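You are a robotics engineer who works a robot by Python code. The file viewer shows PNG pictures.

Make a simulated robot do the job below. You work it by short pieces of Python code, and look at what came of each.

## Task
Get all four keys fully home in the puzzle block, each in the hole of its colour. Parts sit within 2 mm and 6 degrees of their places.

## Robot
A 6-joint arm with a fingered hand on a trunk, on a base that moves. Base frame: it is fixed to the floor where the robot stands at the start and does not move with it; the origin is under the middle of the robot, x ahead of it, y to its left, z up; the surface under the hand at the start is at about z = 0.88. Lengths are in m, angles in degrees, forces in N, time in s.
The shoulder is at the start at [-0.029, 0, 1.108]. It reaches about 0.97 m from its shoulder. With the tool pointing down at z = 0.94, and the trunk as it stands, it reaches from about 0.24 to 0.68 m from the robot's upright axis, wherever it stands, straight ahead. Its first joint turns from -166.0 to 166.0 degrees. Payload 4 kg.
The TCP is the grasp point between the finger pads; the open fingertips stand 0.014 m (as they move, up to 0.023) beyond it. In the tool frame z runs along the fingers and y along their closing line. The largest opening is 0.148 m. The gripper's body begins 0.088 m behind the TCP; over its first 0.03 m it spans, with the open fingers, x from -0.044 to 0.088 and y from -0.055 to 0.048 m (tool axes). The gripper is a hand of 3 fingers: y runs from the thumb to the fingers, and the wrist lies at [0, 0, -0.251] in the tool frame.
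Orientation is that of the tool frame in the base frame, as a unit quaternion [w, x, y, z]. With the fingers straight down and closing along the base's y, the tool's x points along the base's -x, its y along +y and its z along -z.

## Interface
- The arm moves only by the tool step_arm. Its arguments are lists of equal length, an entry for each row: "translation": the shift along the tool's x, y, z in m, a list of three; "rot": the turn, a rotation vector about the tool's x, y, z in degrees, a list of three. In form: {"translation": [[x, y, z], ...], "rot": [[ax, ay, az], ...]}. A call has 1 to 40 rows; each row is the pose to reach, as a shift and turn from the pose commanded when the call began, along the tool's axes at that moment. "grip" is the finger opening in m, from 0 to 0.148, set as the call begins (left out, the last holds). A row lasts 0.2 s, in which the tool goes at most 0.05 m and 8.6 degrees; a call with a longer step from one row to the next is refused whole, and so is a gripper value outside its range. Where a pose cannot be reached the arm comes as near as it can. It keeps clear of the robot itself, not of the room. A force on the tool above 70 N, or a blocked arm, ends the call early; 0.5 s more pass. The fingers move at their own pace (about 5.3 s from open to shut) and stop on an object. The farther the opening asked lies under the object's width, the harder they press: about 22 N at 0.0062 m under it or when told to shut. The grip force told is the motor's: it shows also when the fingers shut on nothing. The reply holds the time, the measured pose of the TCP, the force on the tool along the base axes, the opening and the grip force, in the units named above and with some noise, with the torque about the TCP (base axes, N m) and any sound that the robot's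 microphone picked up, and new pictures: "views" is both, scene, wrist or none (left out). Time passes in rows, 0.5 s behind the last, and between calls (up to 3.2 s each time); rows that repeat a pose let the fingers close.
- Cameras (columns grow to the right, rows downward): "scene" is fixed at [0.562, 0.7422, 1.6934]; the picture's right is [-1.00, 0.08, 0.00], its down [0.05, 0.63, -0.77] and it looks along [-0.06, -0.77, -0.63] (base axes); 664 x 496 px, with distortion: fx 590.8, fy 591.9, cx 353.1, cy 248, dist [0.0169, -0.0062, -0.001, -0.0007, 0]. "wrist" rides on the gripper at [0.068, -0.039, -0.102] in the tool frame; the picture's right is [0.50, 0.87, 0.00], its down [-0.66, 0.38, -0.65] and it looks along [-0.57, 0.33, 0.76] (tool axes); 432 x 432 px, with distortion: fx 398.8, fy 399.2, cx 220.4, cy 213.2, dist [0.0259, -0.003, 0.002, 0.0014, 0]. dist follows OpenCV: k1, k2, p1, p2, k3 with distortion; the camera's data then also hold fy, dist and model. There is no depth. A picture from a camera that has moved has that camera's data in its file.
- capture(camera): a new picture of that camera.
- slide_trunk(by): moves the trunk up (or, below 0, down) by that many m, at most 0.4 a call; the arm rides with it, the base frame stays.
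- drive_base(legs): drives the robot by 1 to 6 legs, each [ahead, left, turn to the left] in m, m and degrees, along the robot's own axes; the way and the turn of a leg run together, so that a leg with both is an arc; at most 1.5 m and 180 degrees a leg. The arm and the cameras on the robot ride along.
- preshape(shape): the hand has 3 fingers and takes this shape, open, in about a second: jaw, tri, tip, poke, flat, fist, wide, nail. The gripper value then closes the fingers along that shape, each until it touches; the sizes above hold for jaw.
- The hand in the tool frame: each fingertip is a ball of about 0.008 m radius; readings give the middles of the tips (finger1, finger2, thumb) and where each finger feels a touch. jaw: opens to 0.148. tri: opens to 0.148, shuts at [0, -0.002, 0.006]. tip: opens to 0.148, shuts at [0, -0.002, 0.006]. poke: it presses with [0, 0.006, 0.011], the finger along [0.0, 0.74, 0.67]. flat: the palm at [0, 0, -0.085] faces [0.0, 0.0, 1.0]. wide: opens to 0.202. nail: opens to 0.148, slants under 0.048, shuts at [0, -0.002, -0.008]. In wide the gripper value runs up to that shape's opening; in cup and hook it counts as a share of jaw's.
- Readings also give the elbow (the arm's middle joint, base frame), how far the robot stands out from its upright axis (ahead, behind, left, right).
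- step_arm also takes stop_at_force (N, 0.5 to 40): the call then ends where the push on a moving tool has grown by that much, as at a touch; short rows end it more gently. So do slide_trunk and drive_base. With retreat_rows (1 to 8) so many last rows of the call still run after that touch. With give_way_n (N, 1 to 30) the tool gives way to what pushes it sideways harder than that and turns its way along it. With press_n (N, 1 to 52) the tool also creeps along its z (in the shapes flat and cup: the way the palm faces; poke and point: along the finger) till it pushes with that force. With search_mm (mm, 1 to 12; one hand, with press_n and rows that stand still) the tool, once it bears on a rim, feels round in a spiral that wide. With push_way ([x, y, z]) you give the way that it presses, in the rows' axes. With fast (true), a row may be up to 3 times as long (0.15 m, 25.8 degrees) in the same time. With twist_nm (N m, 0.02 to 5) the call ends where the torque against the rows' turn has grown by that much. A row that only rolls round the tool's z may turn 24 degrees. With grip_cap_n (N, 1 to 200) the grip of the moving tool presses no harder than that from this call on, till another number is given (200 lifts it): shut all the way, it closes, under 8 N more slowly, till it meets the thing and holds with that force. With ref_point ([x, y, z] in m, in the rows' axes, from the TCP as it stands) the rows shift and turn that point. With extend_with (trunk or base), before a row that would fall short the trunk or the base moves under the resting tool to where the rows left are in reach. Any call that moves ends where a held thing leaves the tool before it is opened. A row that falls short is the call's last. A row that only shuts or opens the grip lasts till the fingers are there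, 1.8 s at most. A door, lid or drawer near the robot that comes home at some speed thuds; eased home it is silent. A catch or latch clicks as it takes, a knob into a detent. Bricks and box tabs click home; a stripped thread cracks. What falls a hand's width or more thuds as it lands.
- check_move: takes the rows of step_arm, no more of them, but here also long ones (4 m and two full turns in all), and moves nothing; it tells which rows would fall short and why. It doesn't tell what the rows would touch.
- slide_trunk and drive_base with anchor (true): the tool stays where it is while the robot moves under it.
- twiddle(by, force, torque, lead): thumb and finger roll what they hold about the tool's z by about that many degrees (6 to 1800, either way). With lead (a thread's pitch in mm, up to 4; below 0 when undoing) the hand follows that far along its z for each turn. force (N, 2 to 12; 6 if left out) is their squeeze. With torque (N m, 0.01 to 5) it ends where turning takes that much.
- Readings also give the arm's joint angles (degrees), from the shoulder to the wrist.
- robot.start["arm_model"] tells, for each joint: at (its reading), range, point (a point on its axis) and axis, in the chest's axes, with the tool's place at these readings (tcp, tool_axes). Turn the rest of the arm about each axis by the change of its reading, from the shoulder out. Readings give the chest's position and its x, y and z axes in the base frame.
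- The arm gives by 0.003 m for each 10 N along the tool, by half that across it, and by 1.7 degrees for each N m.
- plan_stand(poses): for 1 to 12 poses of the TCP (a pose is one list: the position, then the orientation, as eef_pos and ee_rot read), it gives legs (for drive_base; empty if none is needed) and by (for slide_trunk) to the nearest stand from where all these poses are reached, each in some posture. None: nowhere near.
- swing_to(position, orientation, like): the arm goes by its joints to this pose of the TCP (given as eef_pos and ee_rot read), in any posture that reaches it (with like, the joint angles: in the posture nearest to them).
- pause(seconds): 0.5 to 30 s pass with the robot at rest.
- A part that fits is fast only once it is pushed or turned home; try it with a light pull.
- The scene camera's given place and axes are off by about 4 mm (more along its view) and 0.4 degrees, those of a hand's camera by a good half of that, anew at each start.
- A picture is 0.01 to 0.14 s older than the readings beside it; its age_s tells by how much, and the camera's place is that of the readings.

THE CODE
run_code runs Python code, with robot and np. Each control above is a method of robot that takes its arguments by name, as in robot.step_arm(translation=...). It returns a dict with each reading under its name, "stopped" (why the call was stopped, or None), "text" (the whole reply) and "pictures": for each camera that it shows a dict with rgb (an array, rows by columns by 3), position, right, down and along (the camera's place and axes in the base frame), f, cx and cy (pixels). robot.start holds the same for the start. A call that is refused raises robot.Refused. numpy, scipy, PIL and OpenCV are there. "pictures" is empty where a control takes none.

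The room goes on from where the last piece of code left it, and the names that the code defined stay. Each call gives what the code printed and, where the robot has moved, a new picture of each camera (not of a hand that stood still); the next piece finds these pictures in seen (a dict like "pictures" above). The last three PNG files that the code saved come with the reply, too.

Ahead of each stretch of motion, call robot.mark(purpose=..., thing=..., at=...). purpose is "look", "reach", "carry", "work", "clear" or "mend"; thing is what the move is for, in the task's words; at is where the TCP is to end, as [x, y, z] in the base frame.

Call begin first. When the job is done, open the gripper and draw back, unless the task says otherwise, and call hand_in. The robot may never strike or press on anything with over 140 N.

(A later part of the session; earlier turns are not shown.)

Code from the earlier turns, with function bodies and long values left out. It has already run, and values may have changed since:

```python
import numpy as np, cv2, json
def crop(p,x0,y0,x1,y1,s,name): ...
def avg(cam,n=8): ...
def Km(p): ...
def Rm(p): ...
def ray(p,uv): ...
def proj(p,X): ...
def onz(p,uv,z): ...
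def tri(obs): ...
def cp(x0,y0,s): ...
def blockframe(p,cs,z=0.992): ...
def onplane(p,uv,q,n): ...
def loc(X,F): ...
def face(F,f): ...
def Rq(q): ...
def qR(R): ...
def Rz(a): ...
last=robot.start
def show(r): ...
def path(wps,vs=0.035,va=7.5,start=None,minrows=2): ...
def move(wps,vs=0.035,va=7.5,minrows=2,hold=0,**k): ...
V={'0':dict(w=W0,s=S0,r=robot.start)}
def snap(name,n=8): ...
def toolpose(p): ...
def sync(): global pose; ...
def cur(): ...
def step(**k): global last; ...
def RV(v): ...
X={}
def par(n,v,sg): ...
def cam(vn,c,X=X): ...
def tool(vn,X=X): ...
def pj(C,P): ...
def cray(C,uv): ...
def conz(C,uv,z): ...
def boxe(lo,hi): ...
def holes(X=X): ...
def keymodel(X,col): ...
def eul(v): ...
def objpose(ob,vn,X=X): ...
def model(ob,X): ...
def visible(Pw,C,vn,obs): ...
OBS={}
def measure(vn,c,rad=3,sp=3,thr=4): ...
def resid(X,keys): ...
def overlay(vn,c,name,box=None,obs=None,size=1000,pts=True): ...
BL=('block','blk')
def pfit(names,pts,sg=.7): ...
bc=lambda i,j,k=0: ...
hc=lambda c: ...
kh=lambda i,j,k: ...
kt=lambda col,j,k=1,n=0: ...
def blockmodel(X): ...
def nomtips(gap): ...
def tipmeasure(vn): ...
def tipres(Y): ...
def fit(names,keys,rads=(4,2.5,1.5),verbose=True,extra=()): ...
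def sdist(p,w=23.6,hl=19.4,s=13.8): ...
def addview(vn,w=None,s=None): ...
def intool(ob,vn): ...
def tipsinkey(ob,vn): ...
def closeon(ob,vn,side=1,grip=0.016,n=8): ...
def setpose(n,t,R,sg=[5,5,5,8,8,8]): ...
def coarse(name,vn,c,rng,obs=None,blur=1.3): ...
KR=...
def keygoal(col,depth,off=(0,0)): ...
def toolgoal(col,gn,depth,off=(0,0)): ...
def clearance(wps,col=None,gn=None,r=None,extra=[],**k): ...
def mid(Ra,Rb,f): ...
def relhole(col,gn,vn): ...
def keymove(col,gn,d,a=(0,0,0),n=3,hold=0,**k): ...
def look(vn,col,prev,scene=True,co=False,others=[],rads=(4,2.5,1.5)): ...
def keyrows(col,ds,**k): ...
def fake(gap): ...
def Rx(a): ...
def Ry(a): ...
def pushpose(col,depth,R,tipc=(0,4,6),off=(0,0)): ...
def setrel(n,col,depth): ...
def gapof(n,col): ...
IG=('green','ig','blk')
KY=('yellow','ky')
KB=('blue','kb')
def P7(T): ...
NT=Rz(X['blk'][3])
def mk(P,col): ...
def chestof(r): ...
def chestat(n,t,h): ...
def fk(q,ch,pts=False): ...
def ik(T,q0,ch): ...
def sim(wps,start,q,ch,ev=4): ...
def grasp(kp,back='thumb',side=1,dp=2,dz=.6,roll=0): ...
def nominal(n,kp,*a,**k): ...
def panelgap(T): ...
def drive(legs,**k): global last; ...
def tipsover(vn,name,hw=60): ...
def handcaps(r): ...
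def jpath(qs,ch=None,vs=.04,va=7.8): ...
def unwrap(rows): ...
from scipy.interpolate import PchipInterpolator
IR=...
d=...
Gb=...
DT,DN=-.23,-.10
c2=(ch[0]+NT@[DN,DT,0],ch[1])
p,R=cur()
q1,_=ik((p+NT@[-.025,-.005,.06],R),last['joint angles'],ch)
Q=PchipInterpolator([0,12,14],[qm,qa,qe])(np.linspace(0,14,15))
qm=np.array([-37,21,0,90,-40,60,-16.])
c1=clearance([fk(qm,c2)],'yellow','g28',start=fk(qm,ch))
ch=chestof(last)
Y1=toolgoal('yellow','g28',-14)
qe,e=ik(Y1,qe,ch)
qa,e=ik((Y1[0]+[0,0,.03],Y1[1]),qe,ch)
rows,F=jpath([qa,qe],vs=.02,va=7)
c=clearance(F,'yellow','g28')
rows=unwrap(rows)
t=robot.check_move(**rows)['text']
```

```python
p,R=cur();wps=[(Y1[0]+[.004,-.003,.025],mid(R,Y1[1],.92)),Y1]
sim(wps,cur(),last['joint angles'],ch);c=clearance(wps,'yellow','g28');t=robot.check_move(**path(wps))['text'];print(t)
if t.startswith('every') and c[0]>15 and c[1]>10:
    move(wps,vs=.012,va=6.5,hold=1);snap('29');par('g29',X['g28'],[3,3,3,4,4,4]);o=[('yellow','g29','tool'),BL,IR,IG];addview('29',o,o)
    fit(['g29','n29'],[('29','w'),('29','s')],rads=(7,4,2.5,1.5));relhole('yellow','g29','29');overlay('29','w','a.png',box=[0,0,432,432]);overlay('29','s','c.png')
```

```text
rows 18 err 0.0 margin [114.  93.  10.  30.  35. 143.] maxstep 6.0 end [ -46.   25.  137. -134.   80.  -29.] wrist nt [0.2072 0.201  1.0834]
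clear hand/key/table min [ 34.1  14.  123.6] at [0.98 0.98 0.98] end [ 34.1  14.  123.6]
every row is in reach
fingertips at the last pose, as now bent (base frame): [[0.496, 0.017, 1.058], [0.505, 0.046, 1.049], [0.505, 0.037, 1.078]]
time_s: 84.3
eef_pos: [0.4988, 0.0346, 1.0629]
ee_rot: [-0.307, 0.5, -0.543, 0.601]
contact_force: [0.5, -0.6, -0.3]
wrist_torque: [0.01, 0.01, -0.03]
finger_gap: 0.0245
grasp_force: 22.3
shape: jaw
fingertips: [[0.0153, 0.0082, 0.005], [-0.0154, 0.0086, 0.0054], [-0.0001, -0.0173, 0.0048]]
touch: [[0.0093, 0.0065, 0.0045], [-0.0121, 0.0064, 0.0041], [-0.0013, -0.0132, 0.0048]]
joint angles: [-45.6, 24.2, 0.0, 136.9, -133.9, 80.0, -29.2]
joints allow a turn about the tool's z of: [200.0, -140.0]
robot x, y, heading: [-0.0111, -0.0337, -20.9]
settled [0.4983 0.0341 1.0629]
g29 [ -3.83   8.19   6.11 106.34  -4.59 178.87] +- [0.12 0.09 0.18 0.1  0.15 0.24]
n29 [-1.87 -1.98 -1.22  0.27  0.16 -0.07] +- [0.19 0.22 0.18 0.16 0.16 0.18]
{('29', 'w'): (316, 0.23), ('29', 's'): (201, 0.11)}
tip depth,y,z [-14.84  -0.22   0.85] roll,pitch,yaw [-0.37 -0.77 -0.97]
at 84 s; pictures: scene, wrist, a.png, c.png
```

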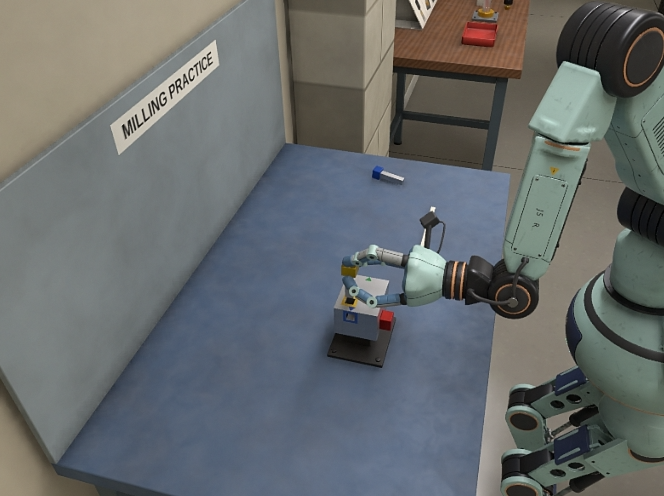

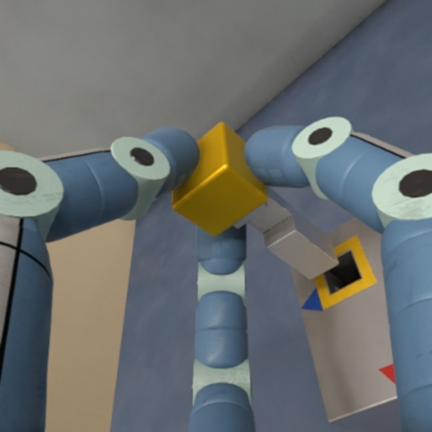

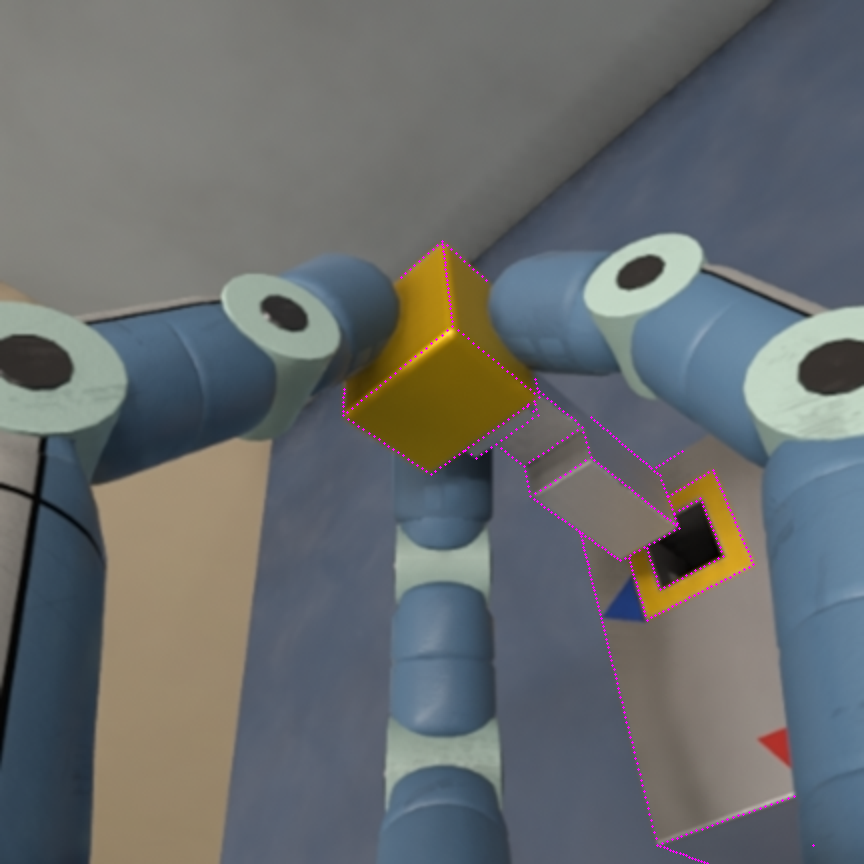

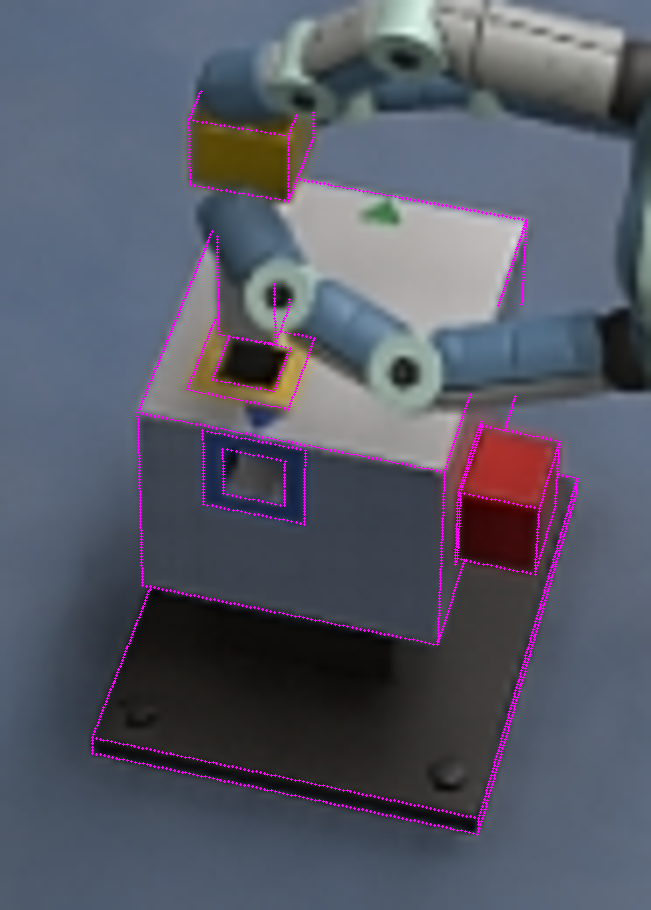

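```python
e,a=relhole('yellow','g29','29')
keymove('yellow','g29',[-2.5-e[0],-e[1],-e[2]],-a*.6,n=4,hold=2)
look('30','yellow','g29',scene=False,others=[IR],rads=(6,4,2,1.5));overlay('30','w','a.png',box=[240,180,400,340])
```

```text
tip depth,y,z [-14.84  -0.22   0.85] roll,pitch,yaw [-0.37 -0.77 -0.97]
time_s: 86.0
eef_pos: [0.4979, 0.0338, 1.0498]
ee_rot: [-0.304, 0.5, -0.537, 0.607]
contact_force: [0.1, -0.1, -0.7]
mean force: [0.19, -0.24, -0.57]
wrist_torque: [-0.01, 0.01, -0.01]
finger_gap: 0.0244
grasp_force: 22.0
shape: jaw
fingertips: [[0.0153, 0.0082, 0.005], [-0.0154, 0.0086, 0.0054], [-0.0001, -0.0173, 0.0048]]
touch: [[0.0105, 0.0071, 0.0048], [-0.0134, 0.0055, 0.0045], [-0.0006, -0.013, 0.0053]]
joint angles: [-45.3, 27.0, 0.0, 136.5, -134.5, 82.4, -28.1]
joints allow a turn about the tool's z of: [200.0, -140.0]
robot x, y, heading: [-0.0111, -0.0337, -20.9]
settled [0.4988 0.0334 1.0493]
g30 [ -3.89   8.24   6.23 106.22  -4.35 178.9 ] +- [0.15 0.11 0.22 0.11 0.16 0.25]
n30 [-1.68 -1.07 -0.78 -0.    0.18 -0.07] +- [0.19 0.2  0.18 0.17 0.16 0.14]
{('30', 'w'): (324, 0.22)}
tip depth,y,z [-1.65  0.46 -0.31] roll,pitch,yaw [-0.29 -0.29  0.16]
at 86 s; pictures: scene, wrist, a.png
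```

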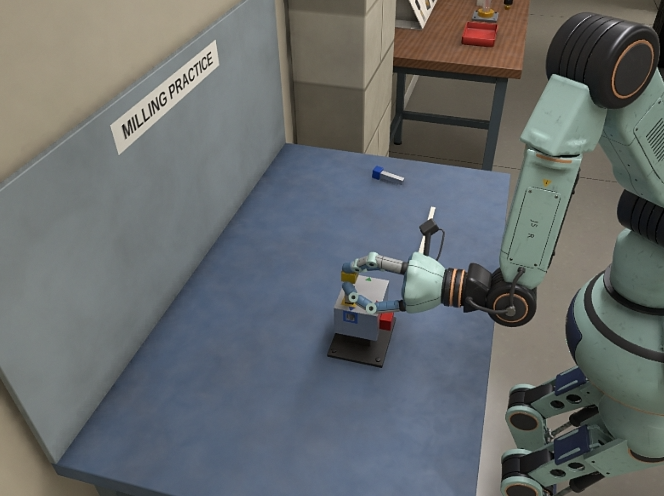

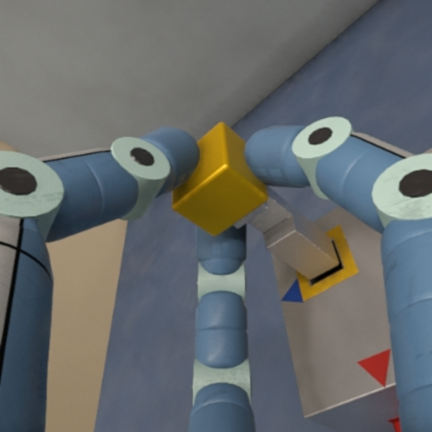

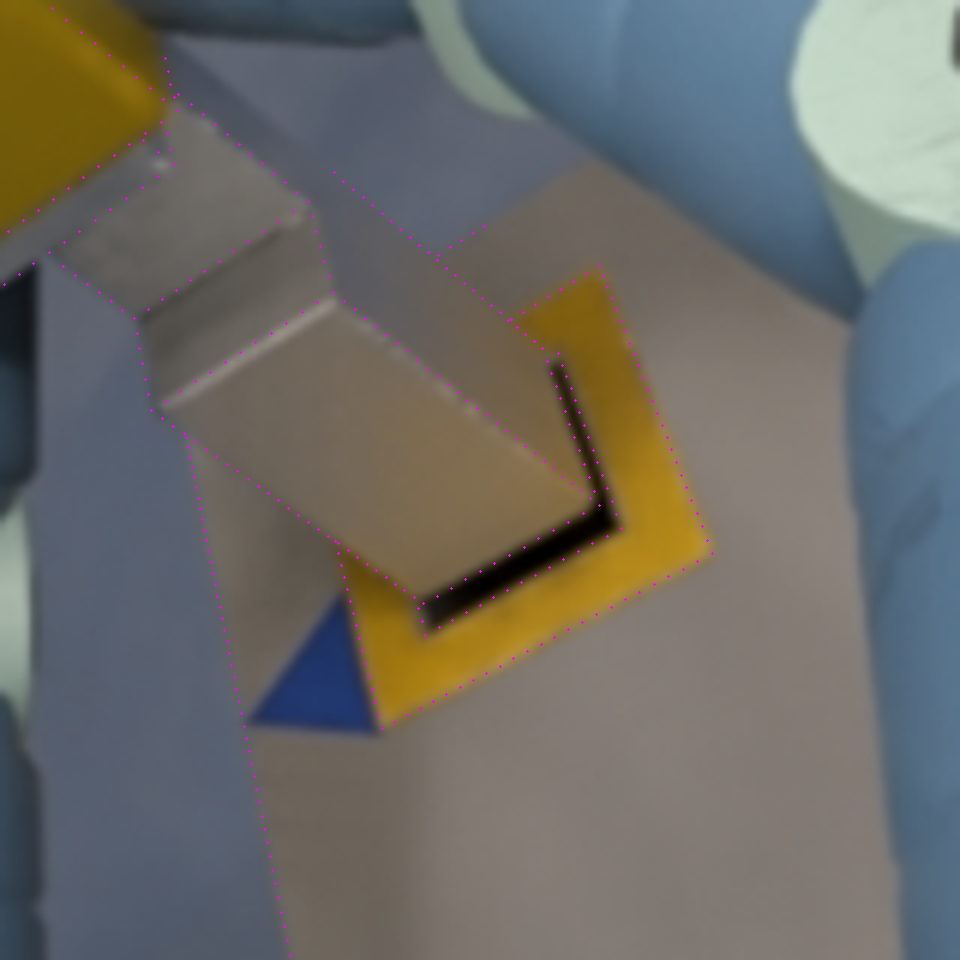

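```python
for d in(18,21,24): print(d,end=' ');clearance([toolgoal('yellow','g30',d)],start=toolgoal('yellow','g30',0));clearance([toolgoal('yellow','g30',d,(-3.5,0))],r=fake(.042),start=toolgoal('yellow','g30',0))
robot.mark(purpose='work',thing='yellow key',at=toolgoal('yellow','g30',19)[0].tolist())
keyrows('yellow',[[d,-.4,.25] for d in[.5,1.3,2.2,3.5,5.5,8.5,12,16,19,20.5]],stop_at_force=4.5)
look('31','yellow','g30',scene=False,others=[IR],rads=(4,2,1.5));overlay('31','w','a.png',box=[0,0,432,432]);crop(V['31']['s'],315,245,435,355,8,'b.png')
```

```text
18 clear hand/key/table min [  3.4  99.  109.7] at [0.75 0.   0.75] end [  3.4  99.  109.7]
clear hand/key/table min [  5.1  99.  105.1] at [0.75 0.   0.75] end [  5.1  99.  105.1]
21 clear hand/key/table min [  1.3  99.  106.7] at [0.8 0.  0.8] end [  1.3  99.  106.7]
clear hand/key/table min [  2.7  99.  102.1] at [0.8 0.  0.8] end [  2.7  99.  102.1]
24 clear hand/key/table min [ -1.   99.  103.7] at [0.8 0.  0.8] end [ -1.   99.  103.7]
clear hand/key/table min [ 0.4 99.  99.1] at [0.8 0.  0.8] end [ 0.4 99.  99.1]
time_s: 88.5
eef_pos: [0.498, 0.0357, 1.0309]
ee_rot: [-0.305, 0.5, -0.537, 0.608]
contact_force: [0.6, -0.7, 0.3]
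wrist_torque: [-0.01, -0.04, 0.0]
finger_gap: 0.0242
grasp_force: 21.9
shape: jaw
fingertips: [[0.0153, 0.0082, 0.005], [-0.0163, 0.0087, 0.0039], [-0.0001, -0.0173, 0.0048]]
touch: [[0.0098, 0.007, 0.0049], [-0.0129, 0.0066, 0.0038], [-0.001, -0.0128, 0.0049]]
joint angles: [-45.3, 30.5, 0.0, 136.0, -134.8, 84.6, -25.9]
joints allow a turn about the tool's z of: [190.0, -140.0]
robot x, y, heading: [-0.0111, -0.0337, -20.9]
settled [0.498  0.0344 1.0295]
force in key axes [-0.3     0.4571 -0.8006] torque [ 0.      0.041  -0.0041]
g31 [ -3.7    8.24   6.42 105.28  -4.28 179.14] +- [0.14 0.1  0.21 0.15 0.2  0.29]
n31 [-1.32 -0.4  -0.76 -0.01 -0.   -0.21] +- [0.15 0.14 0.16 0.15 0.14 0.14]
{('31', 'w'): (293, 0.24)}
tip depth,y,z [18.04  0.07  0.29] roll,pitch,yaw [ 0.02 -0.1   1.1 ]
at 88 s; pictures: scene, wrist, a.png, b.png
```

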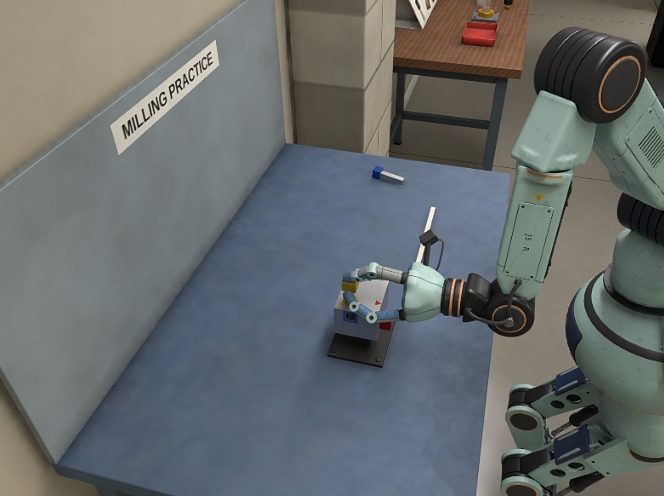

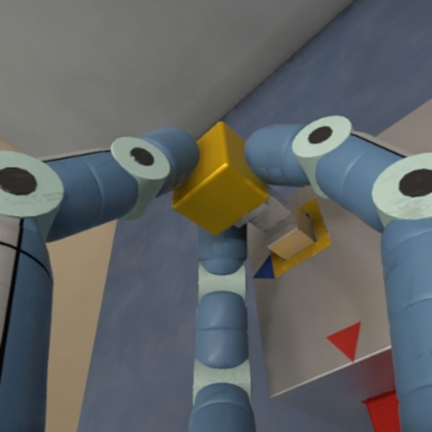

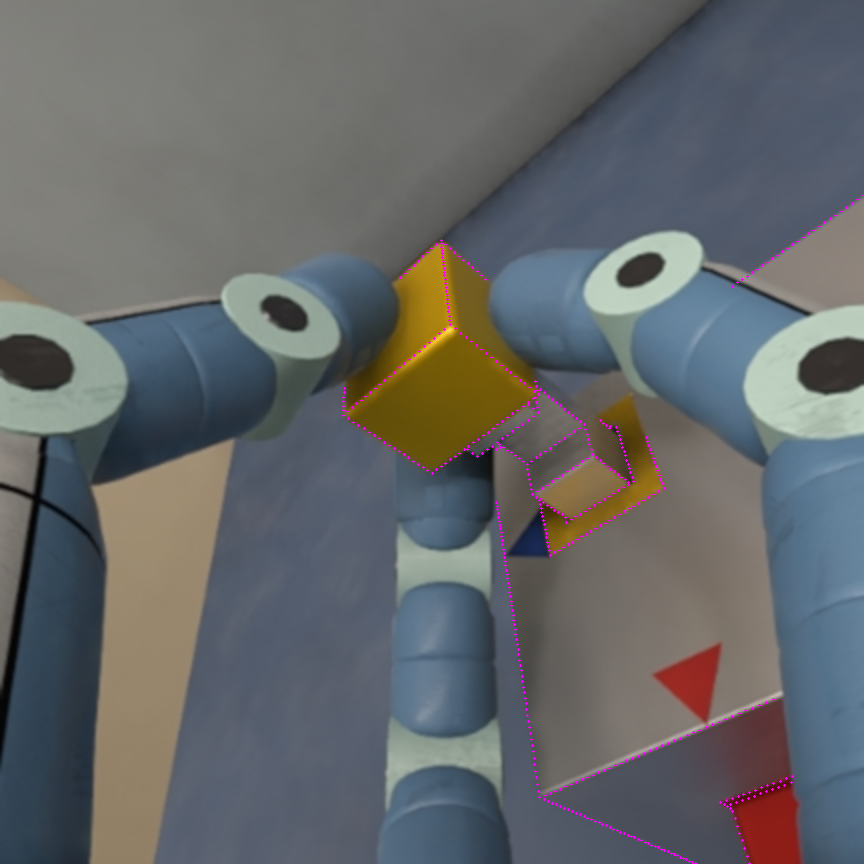

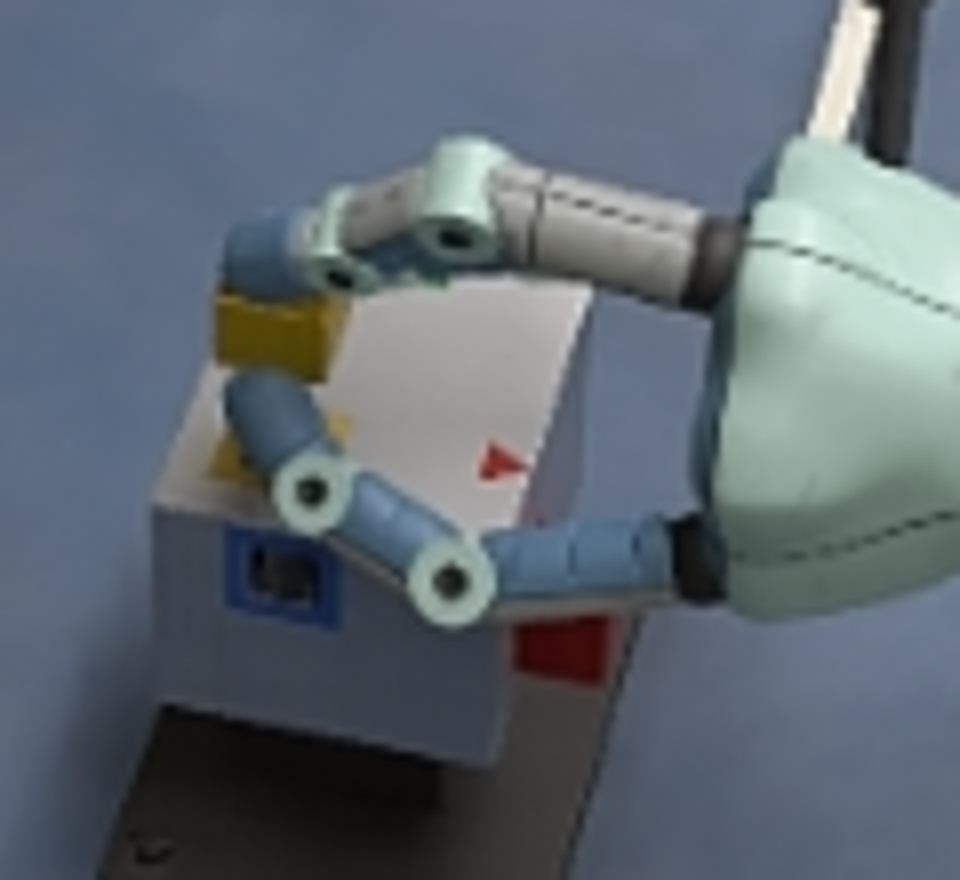

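```python
keyrows('yellow',[[0,0,0],[0,0,0],[0,-1,0],[0,-2.2,0],[0,-3.3,0],[0,-3.3,0]],grip=0.045)
snap('32');par('iy',np.r_[holes()['yellow'][0],0,0,0],[.5,.5,6,.5,.5,.5])
_op=objpose
def objpose(ob,vn,X=X):
    if ob[1]=='iy':
        tt,Rt=_op(('block','blk'),vn,X);return tt+Rt@X['iy'][:3],Rt@RV(X['iy'][3:])@KR['yellow']
    return _op(ob,vn,X)
IY=('yellow','iy','blk');addview('32',[IY,BL,IR],[IY,BL,IR]);fit(['iy','n32'],[('32','w'),('32','s')]);print(gapof('iy','yellow'))
overlay('32','w','a.png',box=[0,0,432,432]);crop(V['32']['s'],315,245,435,355,8,'b.png')
```

```text
time_s: 90.5
eef_pos: [0.4991, 0.0397, 1.0307]
ee_rot: [-0.304, 0.5, -0.537, 0.607]
contact_force: [-0.4, 0.3, 0.0]
wrist_torque: [0.01, 0.0, 0.01]
finger_gap: 0.0452
grasp_force: 0.0
shape: jaw
fingertips: [[0.0254, 0.0147, 0.0063], [-0.0261, 0.0152, 0.0053], [0.0004, -0.0309, 0.0062]]
joint angles: [-45.7, 30.8, 0.0, 135.6, -134.3, 84.5, -26.1]
joints allow a turn about the tool's z of: [190.0, -140.0]
robot x, y, heading: [-0.0111, -0.0337, -20.9]
settled [0.4992 0.0367 1.0301]
force in key axes [ 0.     -0.1478  0.4776] torque [-0.01   -0.0034 -0.0094]
iy [15.83 21.55 -0.07 -0.1   0.27  0.37] +- [0.2  0.15 0.19 0.32 0.3  0.3 ]
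n32 [ 0.05  0.35 -3.16  0.18 -0.08 -0.3 ] +- [0.2  0.15 0.2  0.16 0.18 0.15]
{('32', 'w'): (196, 0.28), ('32', 's'): (158, 0.1)}
-0.06888386444879585
at 91 s; pictures: scene, wrist, a.png, b.png
```

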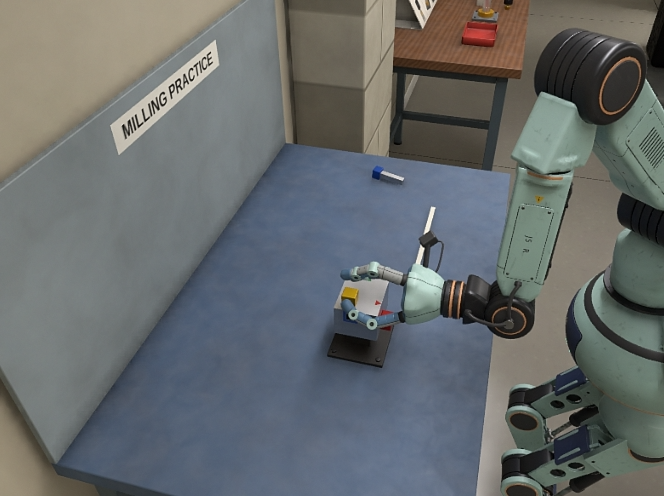

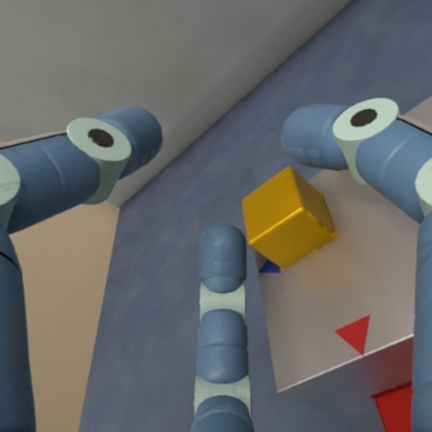

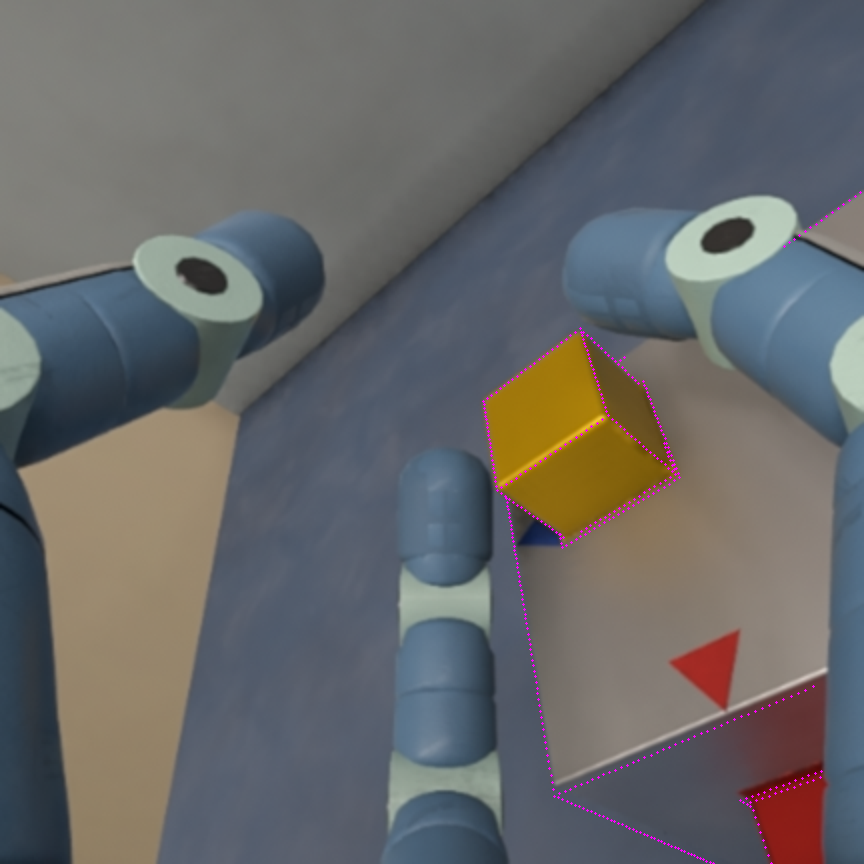

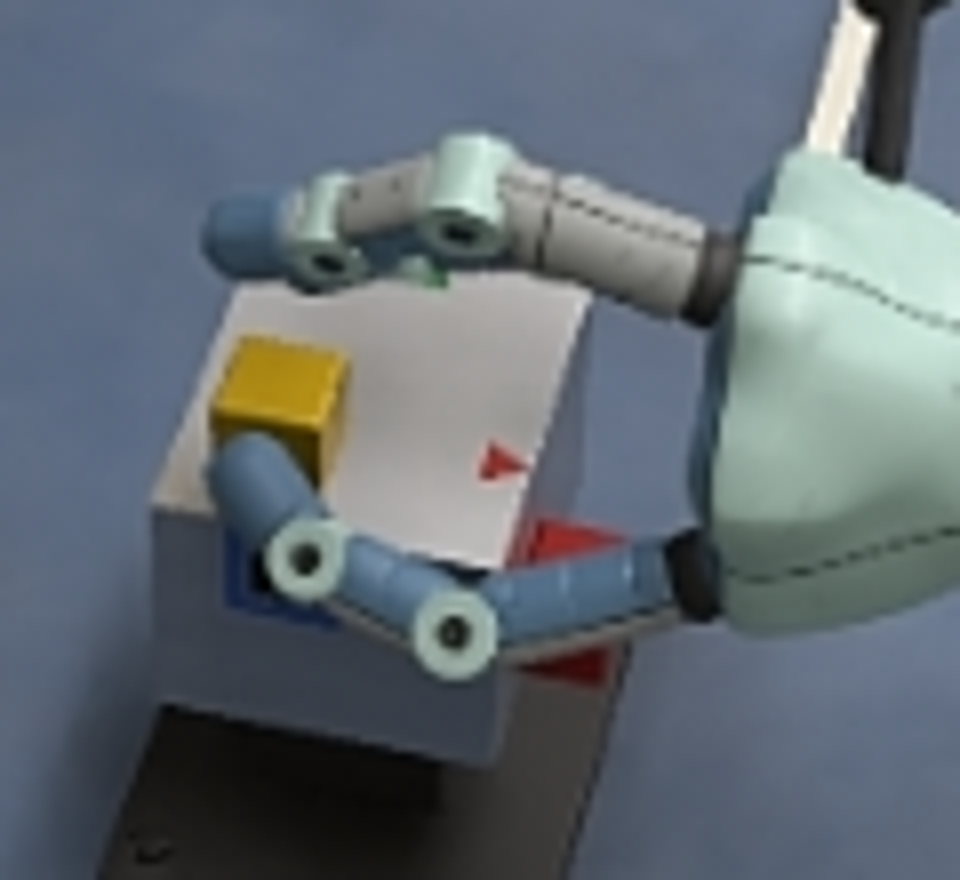

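```python
X['n32']=X['n31'].copy();OBS['32','w']=[BL,IR];coarse('n32','32','w',[4,4,4,0,0,0]);fit(['n32'],[('32','w')],rads=(3,2,1.5));OBS['32','w']=[IY,BL,IR]
coarse('iy','32','w',[.6,.6,4,0,0,0],obs=[IY]);fit(['iy','n32'],[('32','w'),('32','s')],rads=(2,1.5));print(gapof('iy','yellow'))
overlay('32','w','a.png',box=[220,150,432,432]);crop(V['32']['w'],230,155,350,285,8,'b.png');overlay('32','s','c.png')
```

```text
coarse n32 [-0.5  1.  -1. ]
n32 [-1.64  0.56 -2.04  0.02 -0.01 -0.35] +- [0.16 0.14 0.18 0.15 0.14 0.13]
{('32', 'w'): (109, 0.23)}
coarse iy [-0.6  0.2 -0. ]
iy [15.45 21.95  0.    0.25 -0.08  0.42] +- [0.2  0.13 0.17 0.3  0.29 0.3 ]
n32 [-1.49  0.73 -2.24 -0.05 -0.02 -0.32] +- [0.15 0.14 0.17 0.14 0.14 0.13]
{('32', 'w'): (231, 0.2), ('32', 's'): (157, 0.1)}
0.0028368361856464016
at 91 s; pictures: a.png, b.png, c.png
```

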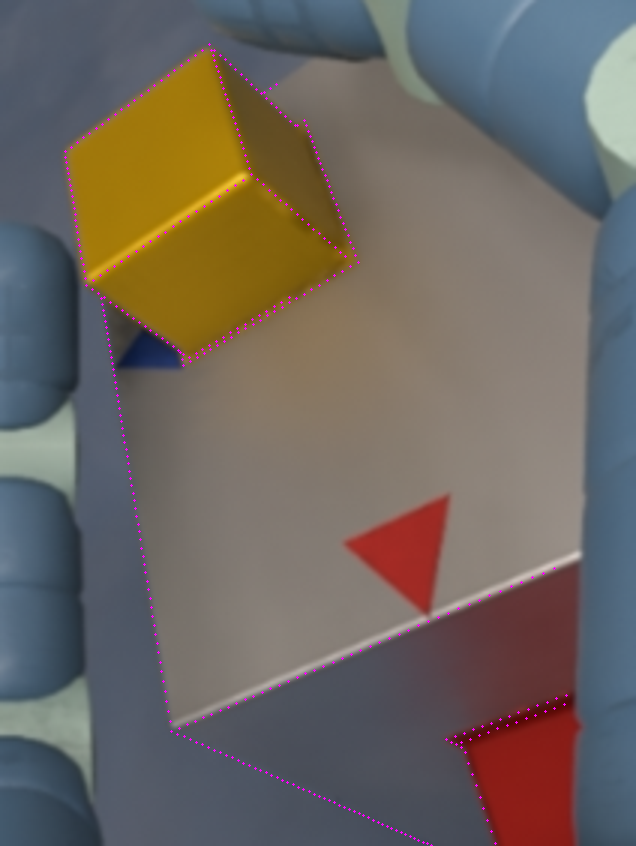

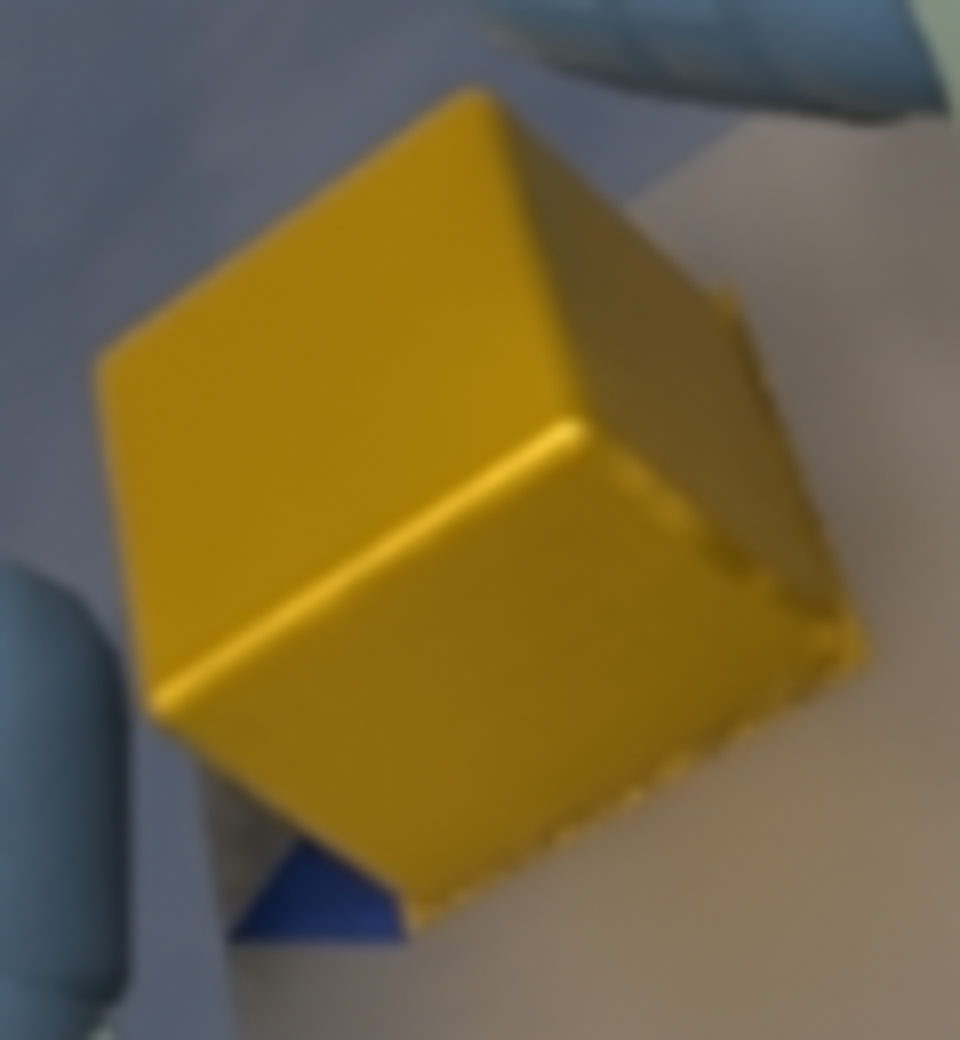

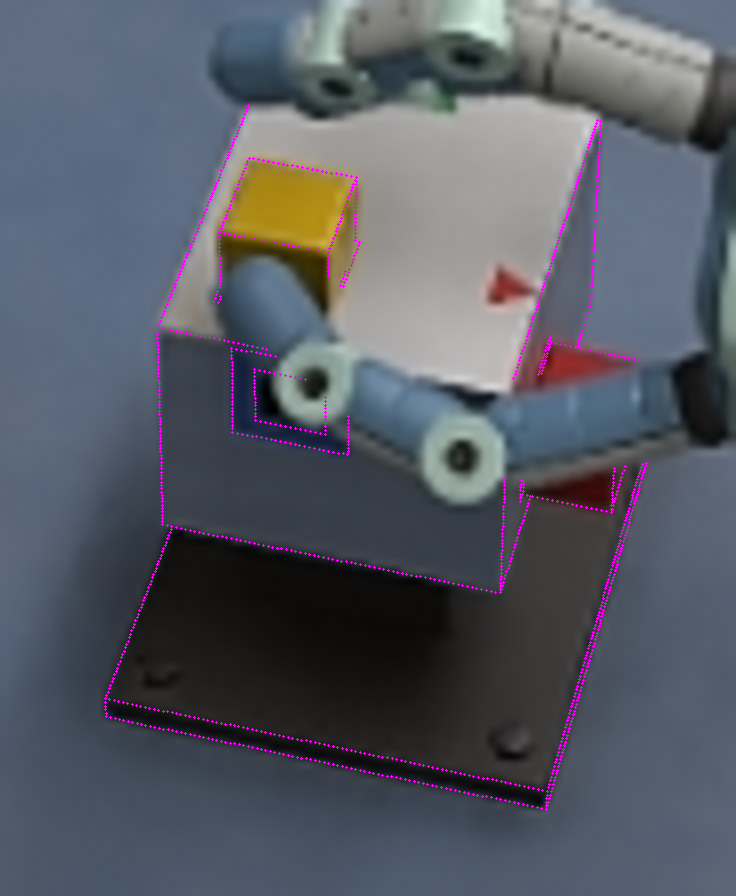

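```python
ch=chestof(last);p,R=cur();OFF=np.array([-.0015,-.0003,-.001])
EX=[(np.array([3,9,0.]),np.array([28,35,20.])),(np.array([-58,2,-50.]),np.array([-37,28,-24.])),(np.array([-15,-65,-57.]),np.array([10,-45,-31.]))]
Gb=nominal('nb','kb','f1',-1,dp=2,dz=2);Pb=(Gb[0]-OFF+[0,0,.06],Gb[1])
qP,e=ik(Pb,[31,47,0,67,6,56,52],ch);q1,_=ik((p+NT@[0,.003,.05],R),last['joint angles'],ch)
qb=np.array([-25,10,0,125,-98,66,-12.]);print(fk(qb,ch)[0]@NT)
rows,F=jpath([q1,qb,qP]);c=clearance(F,extra=EX);c2_=clearance(F[3:],extra=EX,start=F[2]);print(np.array([T[0]@NT for T in F])[::2]);rows=unwrap(rows);t=robot.check_move(**rows)['text'];print(t)
if t.startswith('every') and c2_[0]>20 and c[0]>2 and c[2]>35:
    robot.mark(purpose='reach',thing='blue key',at=Gb[0].tolist())
    step(**rows);snap('33');addview('33',[KB]);par('Lblue',[60,20,30],1.5);par('kb',X['kb'],[6,6,1,5,.4,.2])
    coarse('kb','33','w',[7,7,0,4,0,0]);fit(['kb','Lblue'],[('33','w')],rads=(2.5,1.5,1.5));overlay('33','w','a.png',box=[0,0,432,432]);crop(V['33']['s'],320,265,405,375,9,'b.png')
```

```text
[ 0.4982 -0.0505  1.1273]
rows 37 joint margin [117.  76.  11.  30.  32. 119.]
clear hand/key/table min [ 2.5 99.  64.8] at [0.   0.   0.99] end [411.8  99.   64.8]
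clear hand/key/table min [53.  99.  64.8] at [0.   0.   0.99] end [411.7  99.   64.8]
[[ 0.4577  0.205   1.0457]
 [ 0.4655  0.1818  1.0971]
 [ 0.4844  0.1217  1.1141]
 [ 0.4965  0.061   1.1232]
 [ 0.5009  0.003   1.1276]
 [ 0.4983 -0.0495  1.1274]
 [ 0.4906 -0.0944  1.1232]
 [ 0.4811 -0.1326  1.1179]
 [ 0.4715 -0.1644  1.1115]
 [ 0.4636 -0.1905  1.1038]
 [ 0.4585 -0.212   1.0948]
 [ 0.4573 -0.2301  1.0846]
 [ 0.4604 -0.2462  1.0729]
 [ 0.4679 -0.2616  1.0595]
 [ 0.4795 -0.2776  1.0439]
 [ 0.4943 -0.2955  1.0256]
 [ 0.5111 -0.316   1.0036]
 [ 0.528  -0.3397  0.9772]
 [ 0.5374 -0.3554  0.9588]]
every row is in reach
fingertips at the last pose, as now bent (base frame): [[0.405, -0.535, 0.952], [0.356, -0.52, 0.949], [0.393, -0.483, 0.95]]
time_s: 98.4
eef_pos: [0.3833, -0.5121, 0.9576]
ee_rot: [0.009, 0.99, -0.139, 0.023]
contact_force: [-0.3, -0.2, -0.2]
wrist_torque: [0.02, -0.03, -0.02]
finger_gap: 0.0452
grasp_force: 0.1
shape: jaw
fingertips: [[0.0254, 0.0147, 0.0063], [-0.0261, 0.0152, 0.0053], [-0.0001, -0.0305, 0.0065]]
joint angles: [29.9, 42.1, 0.0, 66.4, 5.9, 61.6, 53.3]
joints allow a turn about the tool's z of: [120.0, -220.0]
robot x, y, heading: [-0.0111, -0.0337, -20.9]
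settled [ 0.3842 -0.5137  0.9551]
coarse kb [-0.4 -1.6 -0. ]
kb [ 378.48 -513.14  888.    149.14    5.39   -0.12] +- [0.19 0.09 0.49 0.16 0.31 0.18]
Lblue [61.44 20.   30.  ] +- [0.42 1.5  1.5 ]
{('33', 'w'): (159, 0.2)}
at 98 s; pictures: scene, wrist, a.png, b.png
```

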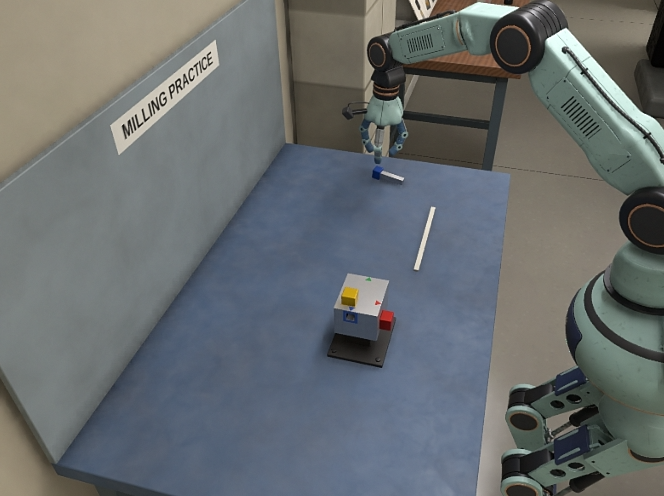

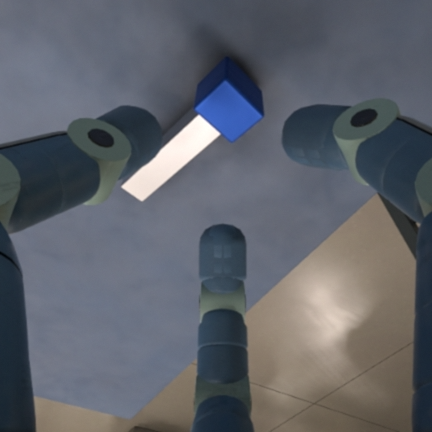

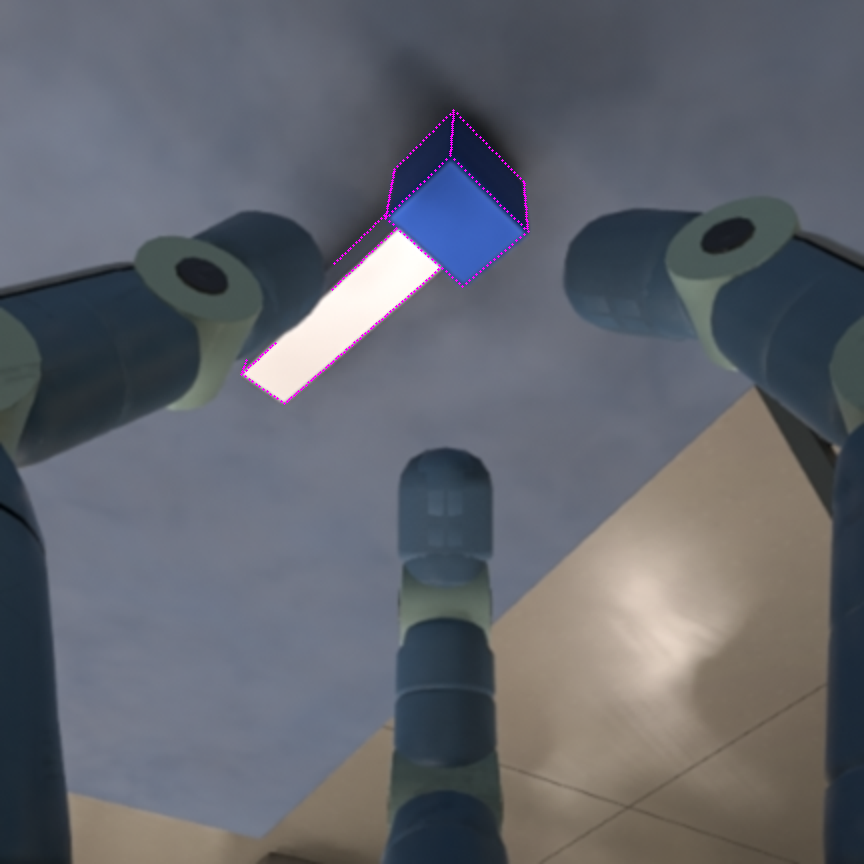

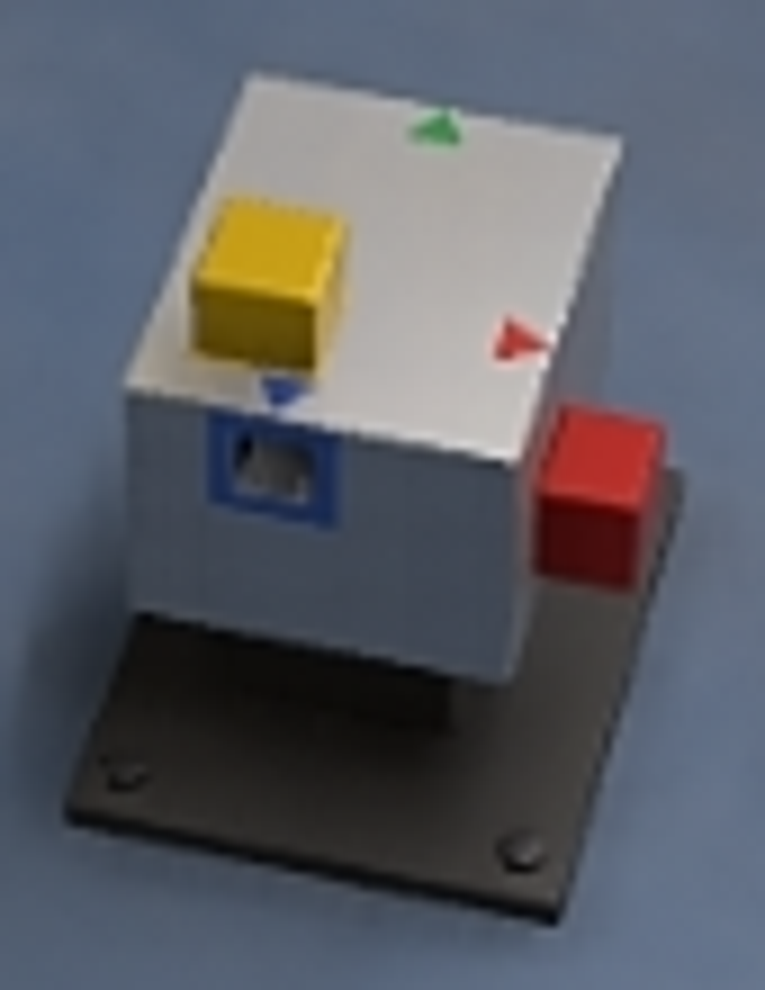

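```python
Gb=nominal('nb','kb','f1',-1,dp=2,dz=2)
move([(Gb[0]+[0,0,.028],Gb[1]),Gb],vs=.012,va=4,hold=1);v=snap('34')
addview('34',[KB]);coarse('n34','34','w',[3,3,2,0,0,0]);fit(['kb','Lblue','n33','n34'],[('33','w'),('34','w')],rads=(2.5,1.5));print(tipsinkey(KB,'34'),tipsinkey(KB,'34').mean(0))
overlay('34','w','a.png',box=[0,0,432,432])
```

```text
time_s: 100.2
eef_pos: [0.3846, -0.5166, 0.8986]
ee_rot: [0.009, 0.99, -0.14, 0.027]
contact_force: [-0.1, 0.1, 0.4]
wrist_torque: [0.0, 0.02, 0.02]
finger_gap: 0.0452
grasp_force: 0.0
shape: jaw
fingertips: [[0.0254, 0.0147, 0.0063], [-0.0261, 0.0152, 0.0053], [-0.0001, -0.0305, 0.0065]]
joint angles: [29.8, 46.6, 0.0, 67.8, 6.7, 55.5, 52.3]
joints allow a turn about the tool's z of: [120.0, -220.0]
robot x, y, heading: [-0.0111, -0.0337, -20.9]
settled [ 0.3843 -0.5164  0.8988]
coarse n34 [ 0.3 -1.6 -1.9]
kb [ 378.17 -512.39  888.78  149.08    5.62   -0.31] +- [1.7  1.7  0.61 0.28 0.25 0.16]
Lblue [61.92 20.   30.  ] +- [0.37 1.5  1.5 ]
n33 [-0.01  0.84  1.18 -0.02  0.13 -0.12] +- [1.7  1.7  0.65 0.18 0.17 0.26]
n34 [ 0.17 -0.68 -0.82 -0.13  0.14  0.12] +- [1.7  1.7  0.61 0.17 0.17 0.26]
{('33', 'w'): (160, 0.21), ('34', 'w'): (219, 0.21)}
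[[-37.9363   8.7097   1.1794]
 [ 13.2062  22.4436   3.3886]
 [ -0.4733 -28.755    2.5934]] [-8.4011  0.7995  2.3871]
at 100 s; pictures: scene, wrist, a.png
```

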